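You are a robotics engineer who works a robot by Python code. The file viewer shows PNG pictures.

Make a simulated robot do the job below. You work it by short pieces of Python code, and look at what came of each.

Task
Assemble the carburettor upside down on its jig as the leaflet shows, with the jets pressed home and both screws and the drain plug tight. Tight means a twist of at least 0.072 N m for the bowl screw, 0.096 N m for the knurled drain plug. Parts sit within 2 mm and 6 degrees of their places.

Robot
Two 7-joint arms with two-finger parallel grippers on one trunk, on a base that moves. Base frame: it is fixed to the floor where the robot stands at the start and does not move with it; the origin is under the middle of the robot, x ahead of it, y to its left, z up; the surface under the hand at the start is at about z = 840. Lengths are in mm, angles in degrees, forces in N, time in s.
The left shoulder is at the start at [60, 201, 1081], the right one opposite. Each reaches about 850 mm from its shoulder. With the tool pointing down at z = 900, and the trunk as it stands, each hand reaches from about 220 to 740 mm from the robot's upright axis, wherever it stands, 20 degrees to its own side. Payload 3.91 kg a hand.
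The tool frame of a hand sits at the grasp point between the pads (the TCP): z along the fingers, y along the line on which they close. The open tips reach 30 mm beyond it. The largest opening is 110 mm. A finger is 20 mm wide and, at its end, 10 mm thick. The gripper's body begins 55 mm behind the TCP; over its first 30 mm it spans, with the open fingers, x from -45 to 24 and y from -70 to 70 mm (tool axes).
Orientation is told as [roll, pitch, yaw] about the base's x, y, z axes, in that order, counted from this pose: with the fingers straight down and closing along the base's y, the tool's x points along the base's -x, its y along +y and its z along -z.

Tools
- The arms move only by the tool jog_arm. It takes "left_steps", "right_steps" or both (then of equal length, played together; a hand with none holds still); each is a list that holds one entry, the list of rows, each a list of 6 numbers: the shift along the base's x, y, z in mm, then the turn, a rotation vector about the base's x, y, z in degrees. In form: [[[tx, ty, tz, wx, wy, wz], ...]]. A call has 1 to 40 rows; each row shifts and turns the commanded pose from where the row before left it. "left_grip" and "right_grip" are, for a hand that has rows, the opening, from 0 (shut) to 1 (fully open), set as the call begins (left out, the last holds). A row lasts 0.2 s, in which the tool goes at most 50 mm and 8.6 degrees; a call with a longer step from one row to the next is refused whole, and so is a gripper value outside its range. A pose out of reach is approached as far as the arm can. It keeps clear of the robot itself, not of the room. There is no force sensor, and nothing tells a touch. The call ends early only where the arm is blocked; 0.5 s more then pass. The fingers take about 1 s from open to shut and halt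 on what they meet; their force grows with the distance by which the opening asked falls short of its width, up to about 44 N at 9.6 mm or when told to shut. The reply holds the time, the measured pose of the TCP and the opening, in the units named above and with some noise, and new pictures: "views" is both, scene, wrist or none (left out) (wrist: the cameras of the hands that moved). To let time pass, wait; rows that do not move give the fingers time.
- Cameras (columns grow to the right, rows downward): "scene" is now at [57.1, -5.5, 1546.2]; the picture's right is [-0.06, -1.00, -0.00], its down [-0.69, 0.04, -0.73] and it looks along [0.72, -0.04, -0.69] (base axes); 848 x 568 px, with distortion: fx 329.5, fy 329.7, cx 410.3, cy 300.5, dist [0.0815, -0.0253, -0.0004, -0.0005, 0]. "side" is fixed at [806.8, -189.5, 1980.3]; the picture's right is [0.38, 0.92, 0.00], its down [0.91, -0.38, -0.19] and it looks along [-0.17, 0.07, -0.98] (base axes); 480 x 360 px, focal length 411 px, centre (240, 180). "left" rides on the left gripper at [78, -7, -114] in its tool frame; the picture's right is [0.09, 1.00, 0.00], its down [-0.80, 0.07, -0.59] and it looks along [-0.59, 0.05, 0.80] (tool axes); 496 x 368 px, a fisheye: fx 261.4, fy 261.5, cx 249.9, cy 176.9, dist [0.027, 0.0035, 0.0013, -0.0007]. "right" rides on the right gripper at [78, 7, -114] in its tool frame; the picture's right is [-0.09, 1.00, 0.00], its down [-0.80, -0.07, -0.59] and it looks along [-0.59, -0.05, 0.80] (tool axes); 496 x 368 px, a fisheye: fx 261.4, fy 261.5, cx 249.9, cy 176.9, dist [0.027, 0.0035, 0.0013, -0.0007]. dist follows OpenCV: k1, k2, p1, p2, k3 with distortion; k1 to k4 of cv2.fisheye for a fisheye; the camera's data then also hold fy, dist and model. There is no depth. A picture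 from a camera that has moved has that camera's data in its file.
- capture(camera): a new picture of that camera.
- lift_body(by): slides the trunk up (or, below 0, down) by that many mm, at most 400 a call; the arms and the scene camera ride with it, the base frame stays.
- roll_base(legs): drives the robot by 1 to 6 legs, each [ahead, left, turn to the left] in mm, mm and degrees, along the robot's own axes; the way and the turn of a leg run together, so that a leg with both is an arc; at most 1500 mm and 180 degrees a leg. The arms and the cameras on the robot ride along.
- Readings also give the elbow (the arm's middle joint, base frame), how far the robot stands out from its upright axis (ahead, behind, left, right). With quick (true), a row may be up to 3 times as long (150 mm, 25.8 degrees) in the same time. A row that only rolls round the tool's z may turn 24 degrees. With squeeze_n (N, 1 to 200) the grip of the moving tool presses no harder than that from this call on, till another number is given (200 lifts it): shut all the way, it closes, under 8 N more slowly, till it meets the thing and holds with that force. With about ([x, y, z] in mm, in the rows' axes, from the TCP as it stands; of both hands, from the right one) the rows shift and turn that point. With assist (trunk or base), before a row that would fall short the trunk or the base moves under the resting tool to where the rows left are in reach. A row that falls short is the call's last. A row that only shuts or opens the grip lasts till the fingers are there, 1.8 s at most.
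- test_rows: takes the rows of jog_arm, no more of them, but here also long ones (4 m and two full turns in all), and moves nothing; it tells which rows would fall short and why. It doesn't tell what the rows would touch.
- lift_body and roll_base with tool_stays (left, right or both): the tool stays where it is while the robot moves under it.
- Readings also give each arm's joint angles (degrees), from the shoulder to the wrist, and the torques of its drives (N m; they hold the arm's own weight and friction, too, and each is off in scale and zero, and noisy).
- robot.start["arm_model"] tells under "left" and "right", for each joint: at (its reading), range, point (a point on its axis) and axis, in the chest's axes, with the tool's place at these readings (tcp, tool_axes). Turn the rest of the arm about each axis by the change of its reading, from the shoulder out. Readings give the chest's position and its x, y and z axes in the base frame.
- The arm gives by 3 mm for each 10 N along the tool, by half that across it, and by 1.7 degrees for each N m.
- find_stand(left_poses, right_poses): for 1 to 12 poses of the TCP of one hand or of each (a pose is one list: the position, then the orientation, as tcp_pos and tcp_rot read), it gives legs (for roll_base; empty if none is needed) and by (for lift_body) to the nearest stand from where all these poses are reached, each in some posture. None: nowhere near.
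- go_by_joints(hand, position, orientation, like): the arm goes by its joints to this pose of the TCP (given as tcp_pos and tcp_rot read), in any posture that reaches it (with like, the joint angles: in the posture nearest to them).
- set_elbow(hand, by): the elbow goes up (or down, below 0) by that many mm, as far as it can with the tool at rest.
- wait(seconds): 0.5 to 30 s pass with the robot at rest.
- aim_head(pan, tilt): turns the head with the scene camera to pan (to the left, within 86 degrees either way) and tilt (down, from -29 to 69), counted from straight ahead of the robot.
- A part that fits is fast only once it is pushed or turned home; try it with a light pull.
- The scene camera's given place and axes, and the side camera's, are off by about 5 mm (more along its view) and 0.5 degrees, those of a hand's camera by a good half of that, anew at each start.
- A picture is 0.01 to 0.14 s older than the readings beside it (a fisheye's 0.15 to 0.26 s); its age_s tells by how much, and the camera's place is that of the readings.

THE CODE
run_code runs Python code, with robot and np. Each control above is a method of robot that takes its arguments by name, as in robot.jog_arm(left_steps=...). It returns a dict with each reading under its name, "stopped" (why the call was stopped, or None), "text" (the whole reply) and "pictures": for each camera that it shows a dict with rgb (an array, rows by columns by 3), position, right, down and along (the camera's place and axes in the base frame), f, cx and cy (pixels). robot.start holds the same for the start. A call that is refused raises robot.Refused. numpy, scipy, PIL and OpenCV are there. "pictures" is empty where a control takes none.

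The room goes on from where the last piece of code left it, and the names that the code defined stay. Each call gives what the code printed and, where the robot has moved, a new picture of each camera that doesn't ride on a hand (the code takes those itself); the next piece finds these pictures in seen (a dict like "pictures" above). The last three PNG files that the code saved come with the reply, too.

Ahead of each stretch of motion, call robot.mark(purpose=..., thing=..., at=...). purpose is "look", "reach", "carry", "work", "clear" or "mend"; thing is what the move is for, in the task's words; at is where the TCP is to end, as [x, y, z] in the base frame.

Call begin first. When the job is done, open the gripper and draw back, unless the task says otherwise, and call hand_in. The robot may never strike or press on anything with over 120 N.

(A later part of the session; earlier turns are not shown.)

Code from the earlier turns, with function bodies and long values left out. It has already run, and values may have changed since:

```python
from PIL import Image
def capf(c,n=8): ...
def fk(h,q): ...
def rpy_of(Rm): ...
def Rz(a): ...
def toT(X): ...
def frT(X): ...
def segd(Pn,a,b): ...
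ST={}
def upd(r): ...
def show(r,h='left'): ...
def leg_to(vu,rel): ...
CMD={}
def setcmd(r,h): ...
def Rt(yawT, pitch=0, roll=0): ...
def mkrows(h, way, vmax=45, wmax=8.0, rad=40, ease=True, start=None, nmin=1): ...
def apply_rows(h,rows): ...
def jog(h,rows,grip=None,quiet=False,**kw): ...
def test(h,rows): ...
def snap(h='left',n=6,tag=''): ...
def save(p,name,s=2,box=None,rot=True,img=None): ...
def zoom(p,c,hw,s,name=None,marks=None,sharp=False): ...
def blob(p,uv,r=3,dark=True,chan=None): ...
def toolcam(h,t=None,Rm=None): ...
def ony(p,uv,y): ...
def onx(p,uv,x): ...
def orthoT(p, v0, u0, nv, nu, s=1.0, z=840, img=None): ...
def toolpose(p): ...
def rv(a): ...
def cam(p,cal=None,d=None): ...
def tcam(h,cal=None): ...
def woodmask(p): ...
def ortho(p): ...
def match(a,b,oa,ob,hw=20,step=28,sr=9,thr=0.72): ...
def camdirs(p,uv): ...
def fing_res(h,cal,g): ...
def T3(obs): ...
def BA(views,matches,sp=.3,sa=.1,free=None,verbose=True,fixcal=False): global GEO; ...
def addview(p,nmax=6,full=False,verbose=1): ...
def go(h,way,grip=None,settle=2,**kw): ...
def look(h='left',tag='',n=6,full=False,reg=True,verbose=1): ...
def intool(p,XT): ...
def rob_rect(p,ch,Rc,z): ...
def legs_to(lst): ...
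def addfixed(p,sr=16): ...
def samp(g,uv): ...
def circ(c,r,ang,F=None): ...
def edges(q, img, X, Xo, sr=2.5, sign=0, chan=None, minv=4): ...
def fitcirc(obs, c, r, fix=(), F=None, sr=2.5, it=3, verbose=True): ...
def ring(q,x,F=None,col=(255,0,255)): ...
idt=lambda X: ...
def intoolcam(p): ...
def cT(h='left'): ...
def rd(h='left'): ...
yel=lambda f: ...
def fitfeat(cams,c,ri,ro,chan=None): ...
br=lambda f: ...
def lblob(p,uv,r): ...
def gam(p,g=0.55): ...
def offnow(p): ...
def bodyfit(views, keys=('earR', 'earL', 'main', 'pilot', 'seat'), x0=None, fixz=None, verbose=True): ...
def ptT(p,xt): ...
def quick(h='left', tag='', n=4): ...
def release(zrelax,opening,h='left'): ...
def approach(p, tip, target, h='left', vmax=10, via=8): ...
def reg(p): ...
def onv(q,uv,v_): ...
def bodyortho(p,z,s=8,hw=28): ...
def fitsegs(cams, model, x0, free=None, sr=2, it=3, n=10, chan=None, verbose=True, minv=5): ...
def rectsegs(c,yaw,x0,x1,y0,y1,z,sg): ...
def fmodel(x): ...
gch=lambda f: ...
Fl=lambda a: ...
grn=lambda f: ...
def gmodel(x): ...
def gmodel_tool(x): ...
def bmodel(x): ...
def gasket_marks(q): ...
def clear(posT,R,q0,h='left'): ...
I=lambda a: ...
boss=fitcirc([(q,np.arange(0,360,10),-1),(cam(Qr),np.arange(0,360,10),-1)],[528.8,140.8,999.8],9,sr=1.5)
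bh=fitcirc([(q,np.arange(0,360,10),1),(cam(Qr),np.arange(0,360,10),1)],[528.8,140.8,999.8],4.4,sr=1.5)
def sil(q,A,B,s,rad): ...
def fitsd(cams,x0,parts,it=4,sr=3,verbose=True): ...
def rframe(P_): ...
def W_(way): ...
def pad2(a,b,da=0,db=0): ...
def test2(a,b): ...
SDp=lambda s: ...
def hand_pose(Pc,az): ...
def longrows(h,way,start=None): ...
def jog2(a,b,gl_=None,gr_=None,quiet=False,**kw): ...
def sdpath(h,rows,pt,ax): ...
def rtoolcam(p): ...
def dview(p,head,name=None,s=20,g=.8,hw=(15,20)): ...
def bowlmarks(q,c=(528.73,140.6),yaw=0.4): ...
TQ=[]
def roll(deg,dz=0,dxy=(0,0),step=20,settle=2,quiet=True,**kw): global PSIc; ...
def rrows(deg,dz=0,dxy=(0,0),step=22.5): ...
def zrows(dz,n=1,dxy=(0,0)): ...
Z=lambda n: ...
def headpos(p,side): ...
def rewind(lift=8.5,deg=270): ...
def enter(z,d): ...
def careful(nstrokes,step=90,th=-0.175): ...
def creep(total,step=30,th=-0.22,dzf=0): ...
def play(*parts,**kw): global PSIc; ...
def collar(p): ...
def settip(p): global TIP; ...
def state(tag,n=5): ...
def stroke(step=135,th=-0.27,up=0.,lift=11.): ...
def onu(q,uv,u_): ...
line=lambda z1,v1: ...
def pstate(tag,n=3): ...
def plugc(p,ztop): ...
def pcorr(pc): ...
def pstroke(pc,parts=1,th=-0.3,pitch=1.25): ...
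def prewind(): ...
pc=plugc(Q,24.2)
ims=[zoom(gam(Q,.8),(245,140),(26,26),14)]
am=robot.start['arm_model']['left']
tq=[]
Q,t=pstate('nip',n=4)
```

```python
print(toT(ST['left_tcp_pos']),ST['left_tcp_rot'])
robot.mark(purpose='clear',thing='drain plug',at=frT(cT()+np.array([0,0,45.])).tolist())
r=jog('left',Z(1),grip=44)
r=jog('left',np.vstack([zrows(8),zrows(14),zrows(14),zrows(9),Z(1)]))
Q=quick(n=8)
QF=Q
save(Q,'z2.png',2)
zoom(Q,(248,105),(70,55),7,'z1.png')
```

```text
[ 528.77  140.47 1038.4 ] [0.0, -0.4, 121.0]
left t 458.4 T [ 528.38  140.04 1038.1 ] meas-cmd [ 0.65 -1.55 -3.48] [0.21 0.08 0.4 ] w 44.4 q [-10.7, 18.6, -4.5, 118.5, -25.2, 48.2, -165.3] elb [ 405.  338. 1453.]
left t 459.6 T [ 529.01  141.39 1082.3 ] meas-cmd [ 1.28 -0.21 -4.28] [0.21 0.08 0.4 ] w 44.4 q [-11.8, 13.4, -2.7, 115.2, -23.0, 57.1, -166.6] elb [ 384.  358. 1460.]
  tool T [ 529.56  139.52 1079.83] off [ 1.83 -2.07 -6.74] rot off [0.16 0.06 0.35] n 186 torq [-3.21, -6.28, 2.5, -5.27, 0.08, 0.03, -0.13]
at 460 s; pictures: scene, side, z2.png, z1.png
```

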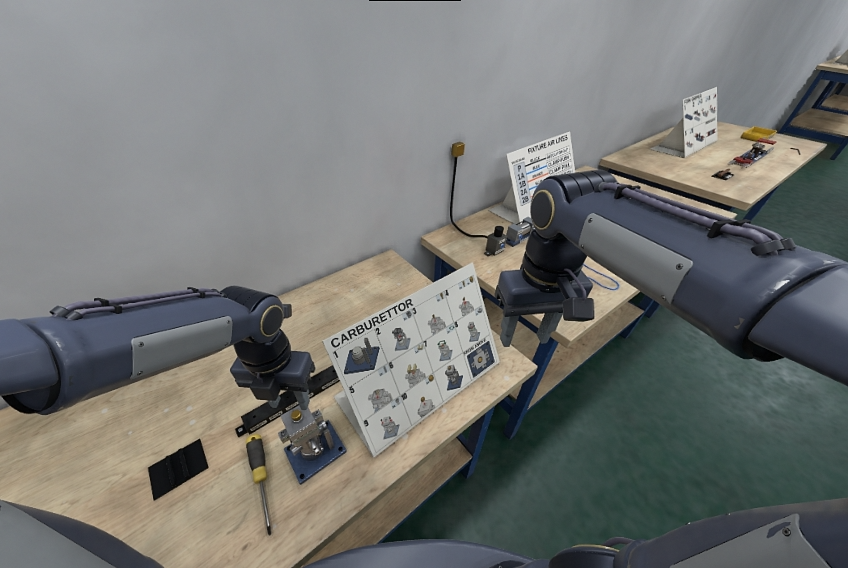

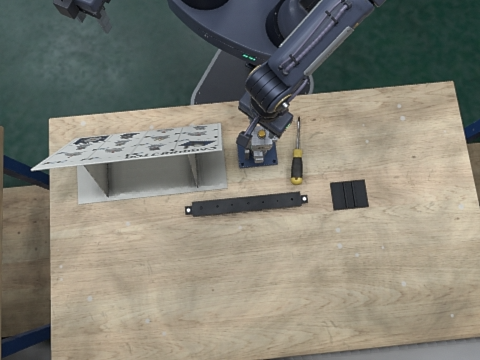

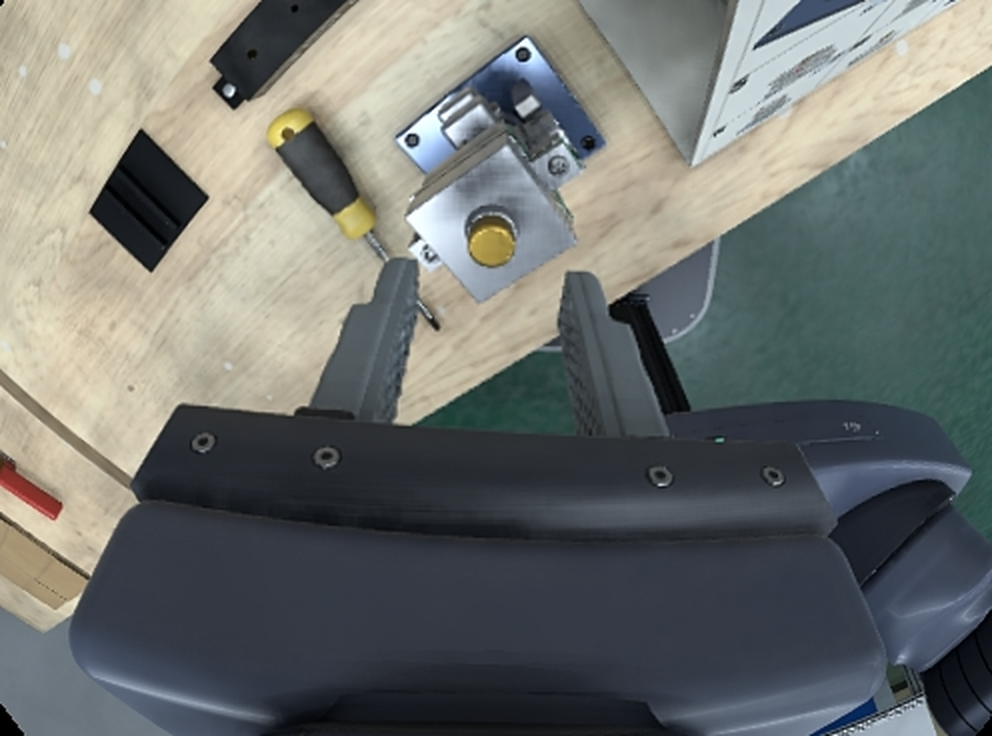

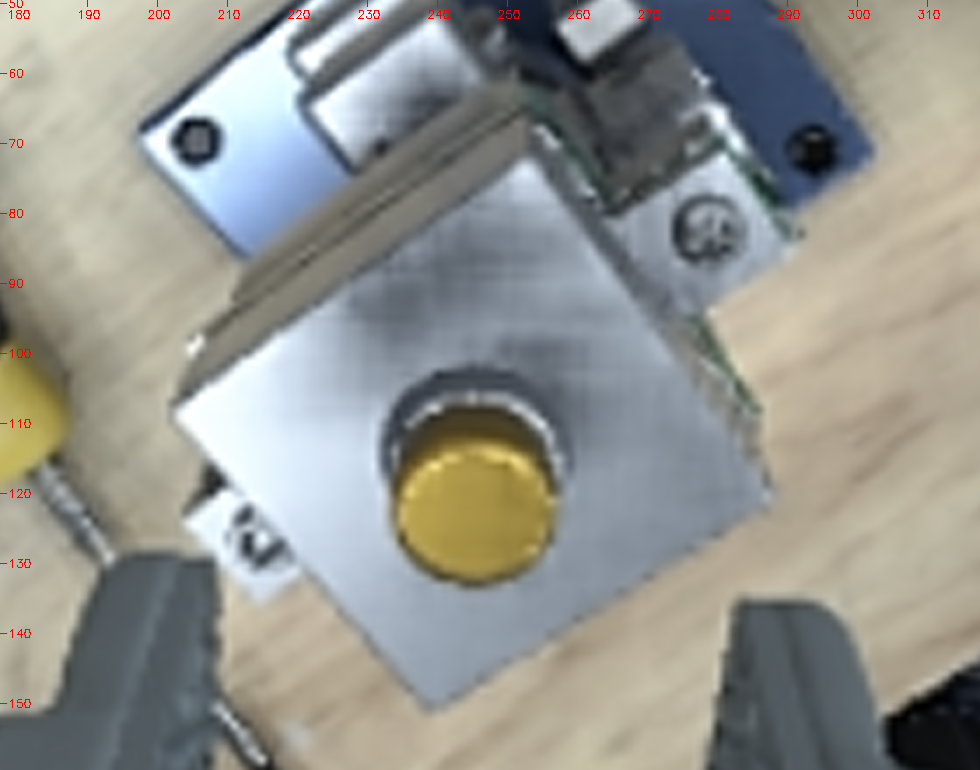

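```python
q=cam(QF)
x=fitsegs([q],bmodel,[528.5,140.5,995.3,-1.5,25.4,25.4],free=[0,1,3],sr=3)
x2=fitsegs([q],bmodel,x,free=[0,1,2,3],sr=2)
zoom(QF,(248,90),(75,70),6,'z1.png',marks=bowlmarks(q,x[:2],x[3])[:12])
print(boss,bh)
pc=fitcirc([(q,np.arange(0,360,10),0)],[x[0],x[1],1012],8.7,fix='r',sr=3)
print(pc)
```

```text
fit [527.79 140.67 995.3   -1.87  25.4   25.4 ] n 38 medres 0.23
fit [527.33 140.98 993.79  -1.85  25.4   25.4 ] n 36 medres 0.18
[ 528.74  140.98 1001.39    9.13] [ 528.4   141.19 1002.13    4.68]
circle [ 527.68  141.06 1011.88    8.7 ] n [35] medres 0.18
[ 527.68  141.06 1011.88    8.7 ]
at 460 s; pictures: z1.png
```

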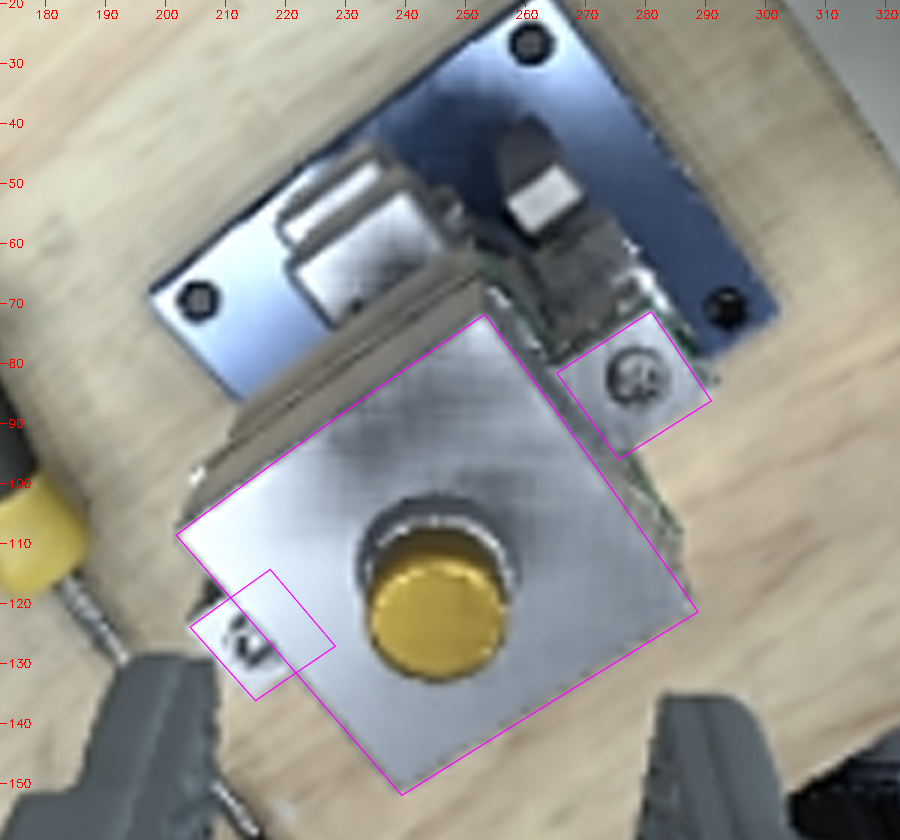

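```python
R0=CMD['left'][1]
R1=Rz(35)@R0
way=[(np.array([520,160,1140.]),Rz(10)@R0),(np.array([460,270,1200.]),R1)]
rows=mkrows('left',[(frT(w[0]),w[1]) for w in way])
print(len(rows)); print(np.round(rows,1))
print(robot.test_rows(left_steps=[np.array(rows).tolist()])['text'][-600:])
```

```text
7
[[-0.7  7.  18.7 -0.   0.   3.6]
 [-2.9 19.1 30.6 -0.   0.   6.6]
 [-5.5 28.6 21.1 -0.   0.   6.6]
 [-6.5 32.  15.6 -0.   0.   6.6]
 [-6.5 32.  15.6 -0.   0.   6.6]
 [-3.6 17.6  8.6 -0.   0.   3.6]
 [-1.3  6.4  3.1 -0.   0.   1.3]]
every row is in reach
at 460 s; pictures: scene, side
```

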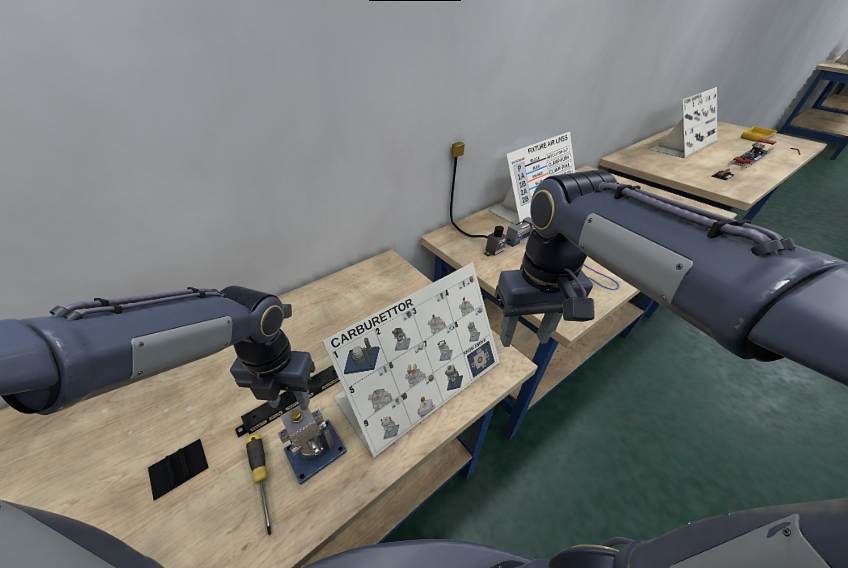

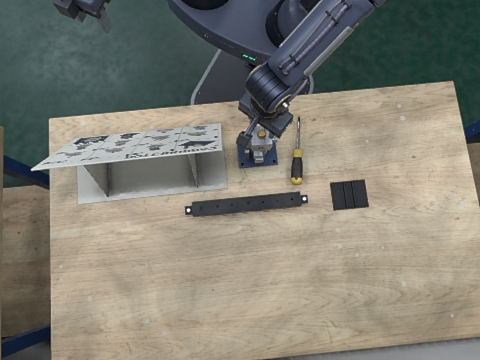

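```python
robot.mark(purpose='clear',thing='carburettor',at=frT(way[-1][0]).tolist())
r=jog('left',rows,grip=80)
CF=capf('scene',12); SF=capf('side',12); LF=snap('left',8)
zoom(CF,(302,440),(70,60),7,'z1.png')
zoom(SF,(262,160),(70,55),7,'z2.png')
save(LF,'z3.png',2)
```

```text
left t 461.5 T [ 461.28  269.74 1196.2 ] meas-cmd [ 1.28 -0.26 -3.8 ] [  0.    0.  120.1] w 80.2 q [-13.8, -19.9, -4.3, 119.6, -21.4, 84.2, -141.8] elb [ 246.  493. 1433.]
at 461 s; pictures: scene, side, z1.png, z2.png, z3.png
```

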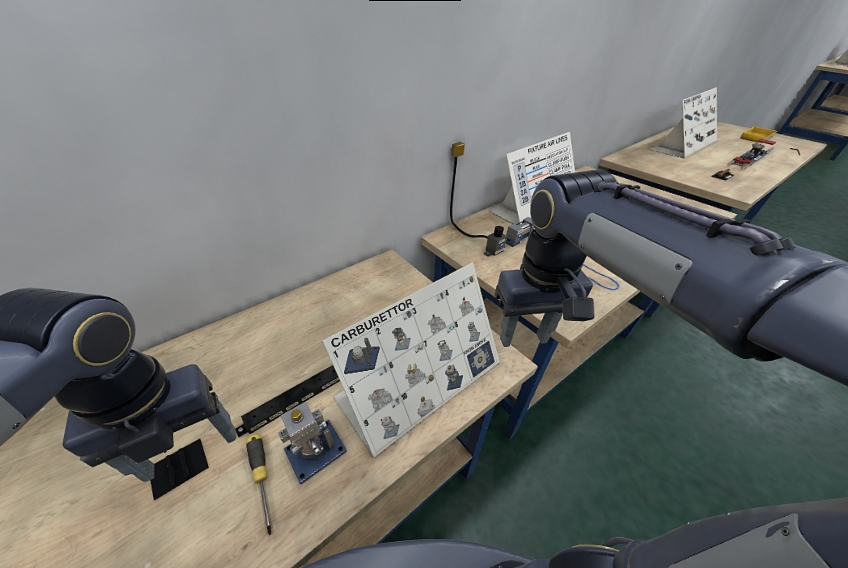

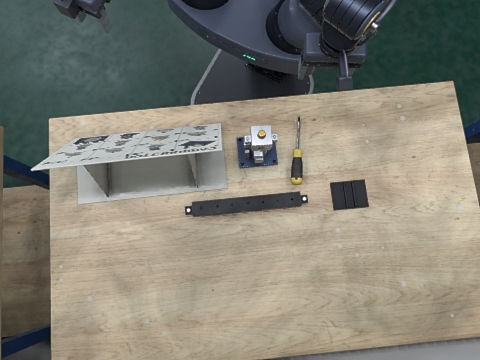

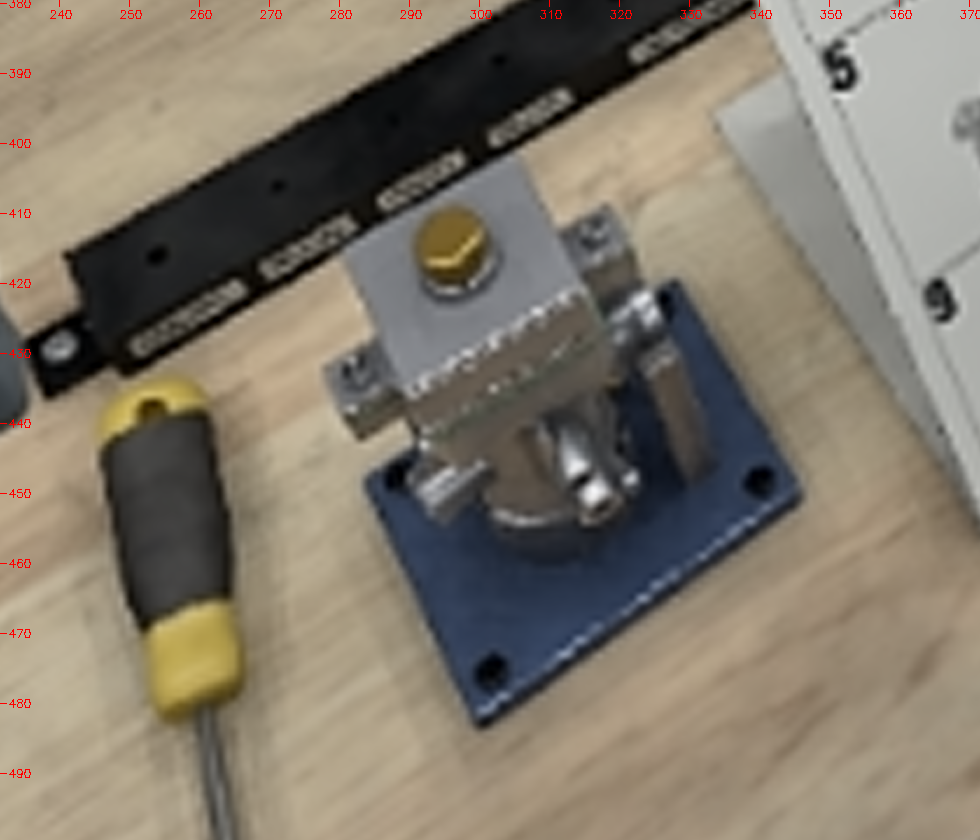

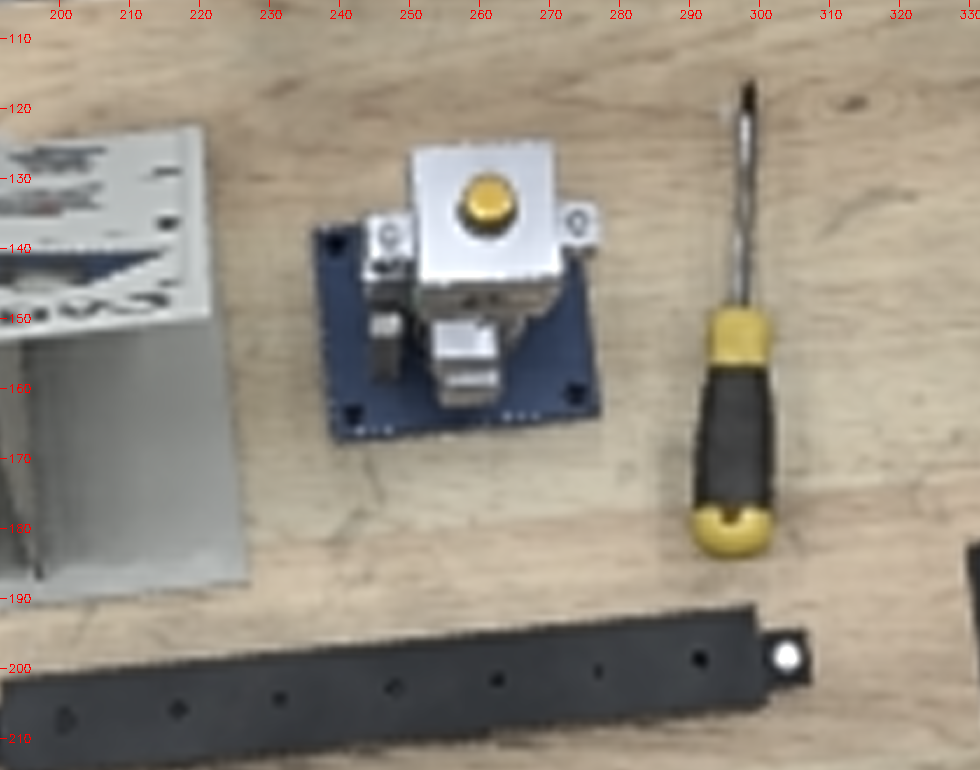

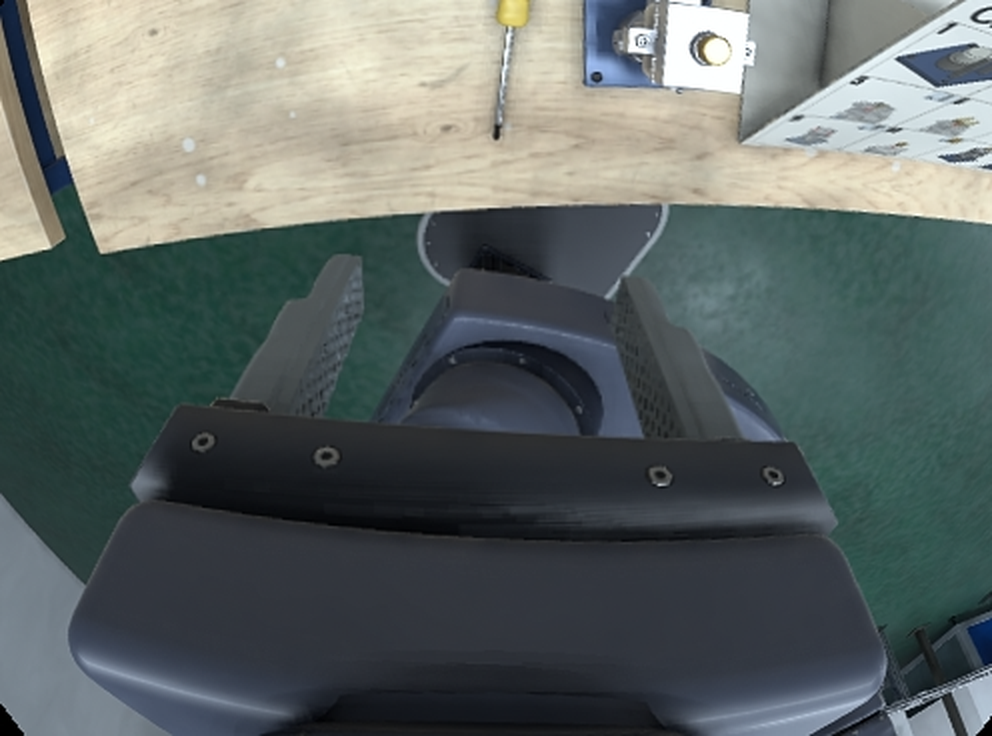

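```python
s0=robot.start['pictures']['side']['rgb']
a=Image.fromarray(s0).crop((20,80,480,300)).resize((1150,550),Image.LANCZOS)
b=Image.fromarray(SF['rgb']).crop((20,80,480,300)).resize((1150,550),Image.LANCZOS)
im=Image.new('RGB',(1150,1100)); im.paste(a,(0,0)); im.paste(b,(0,550)); im.save('cmp.png')
print(ST['left_gripper_width'],ST['right_gripper_width'])
```

```text
80.2 50.2
at 461 s; pictures: cmp.png
```

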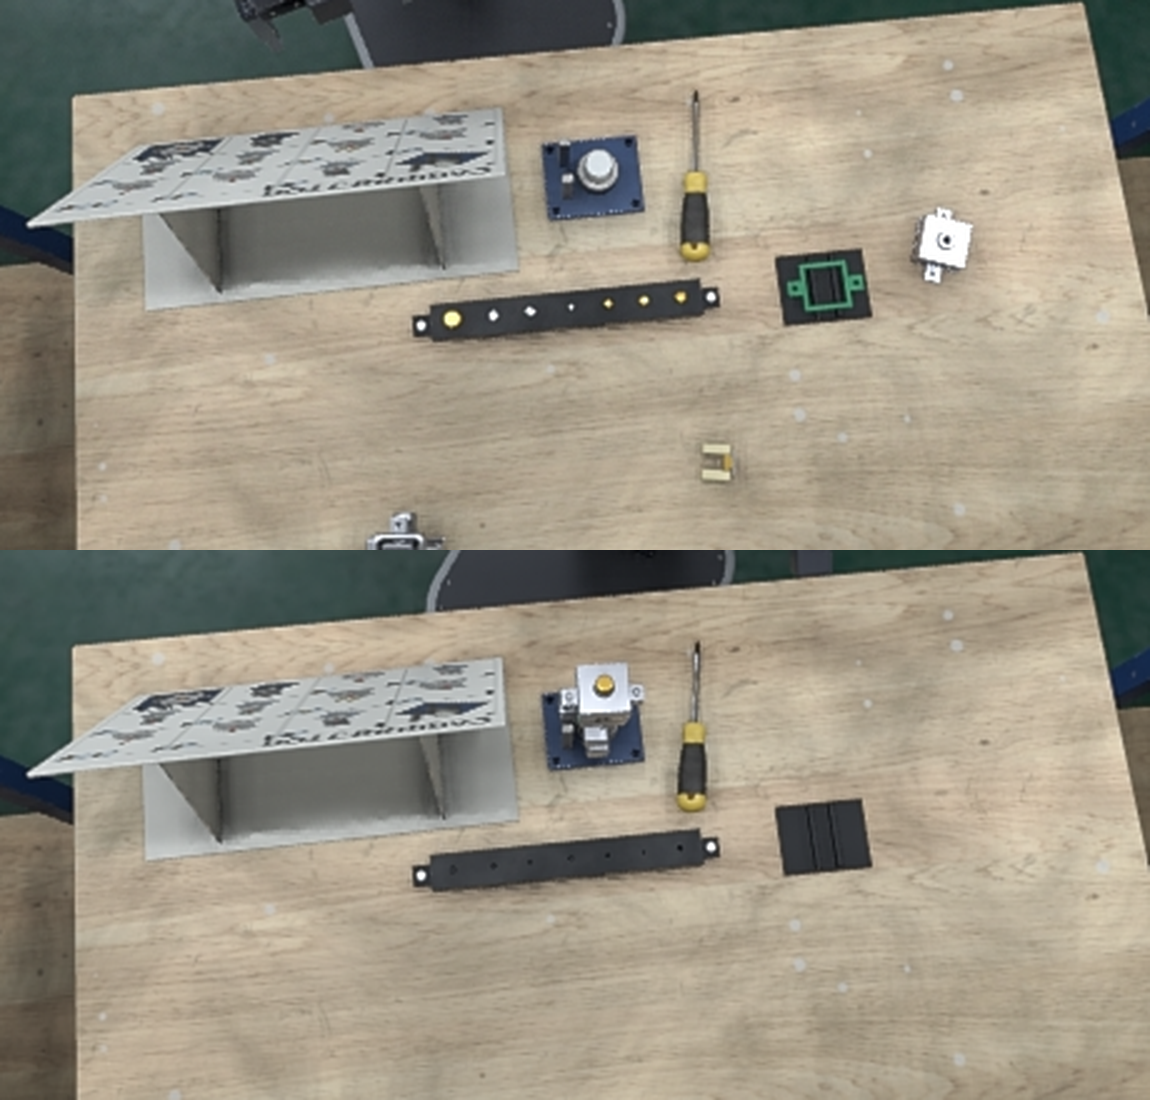

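Request:
hand_in()

```text
Handed in.
```

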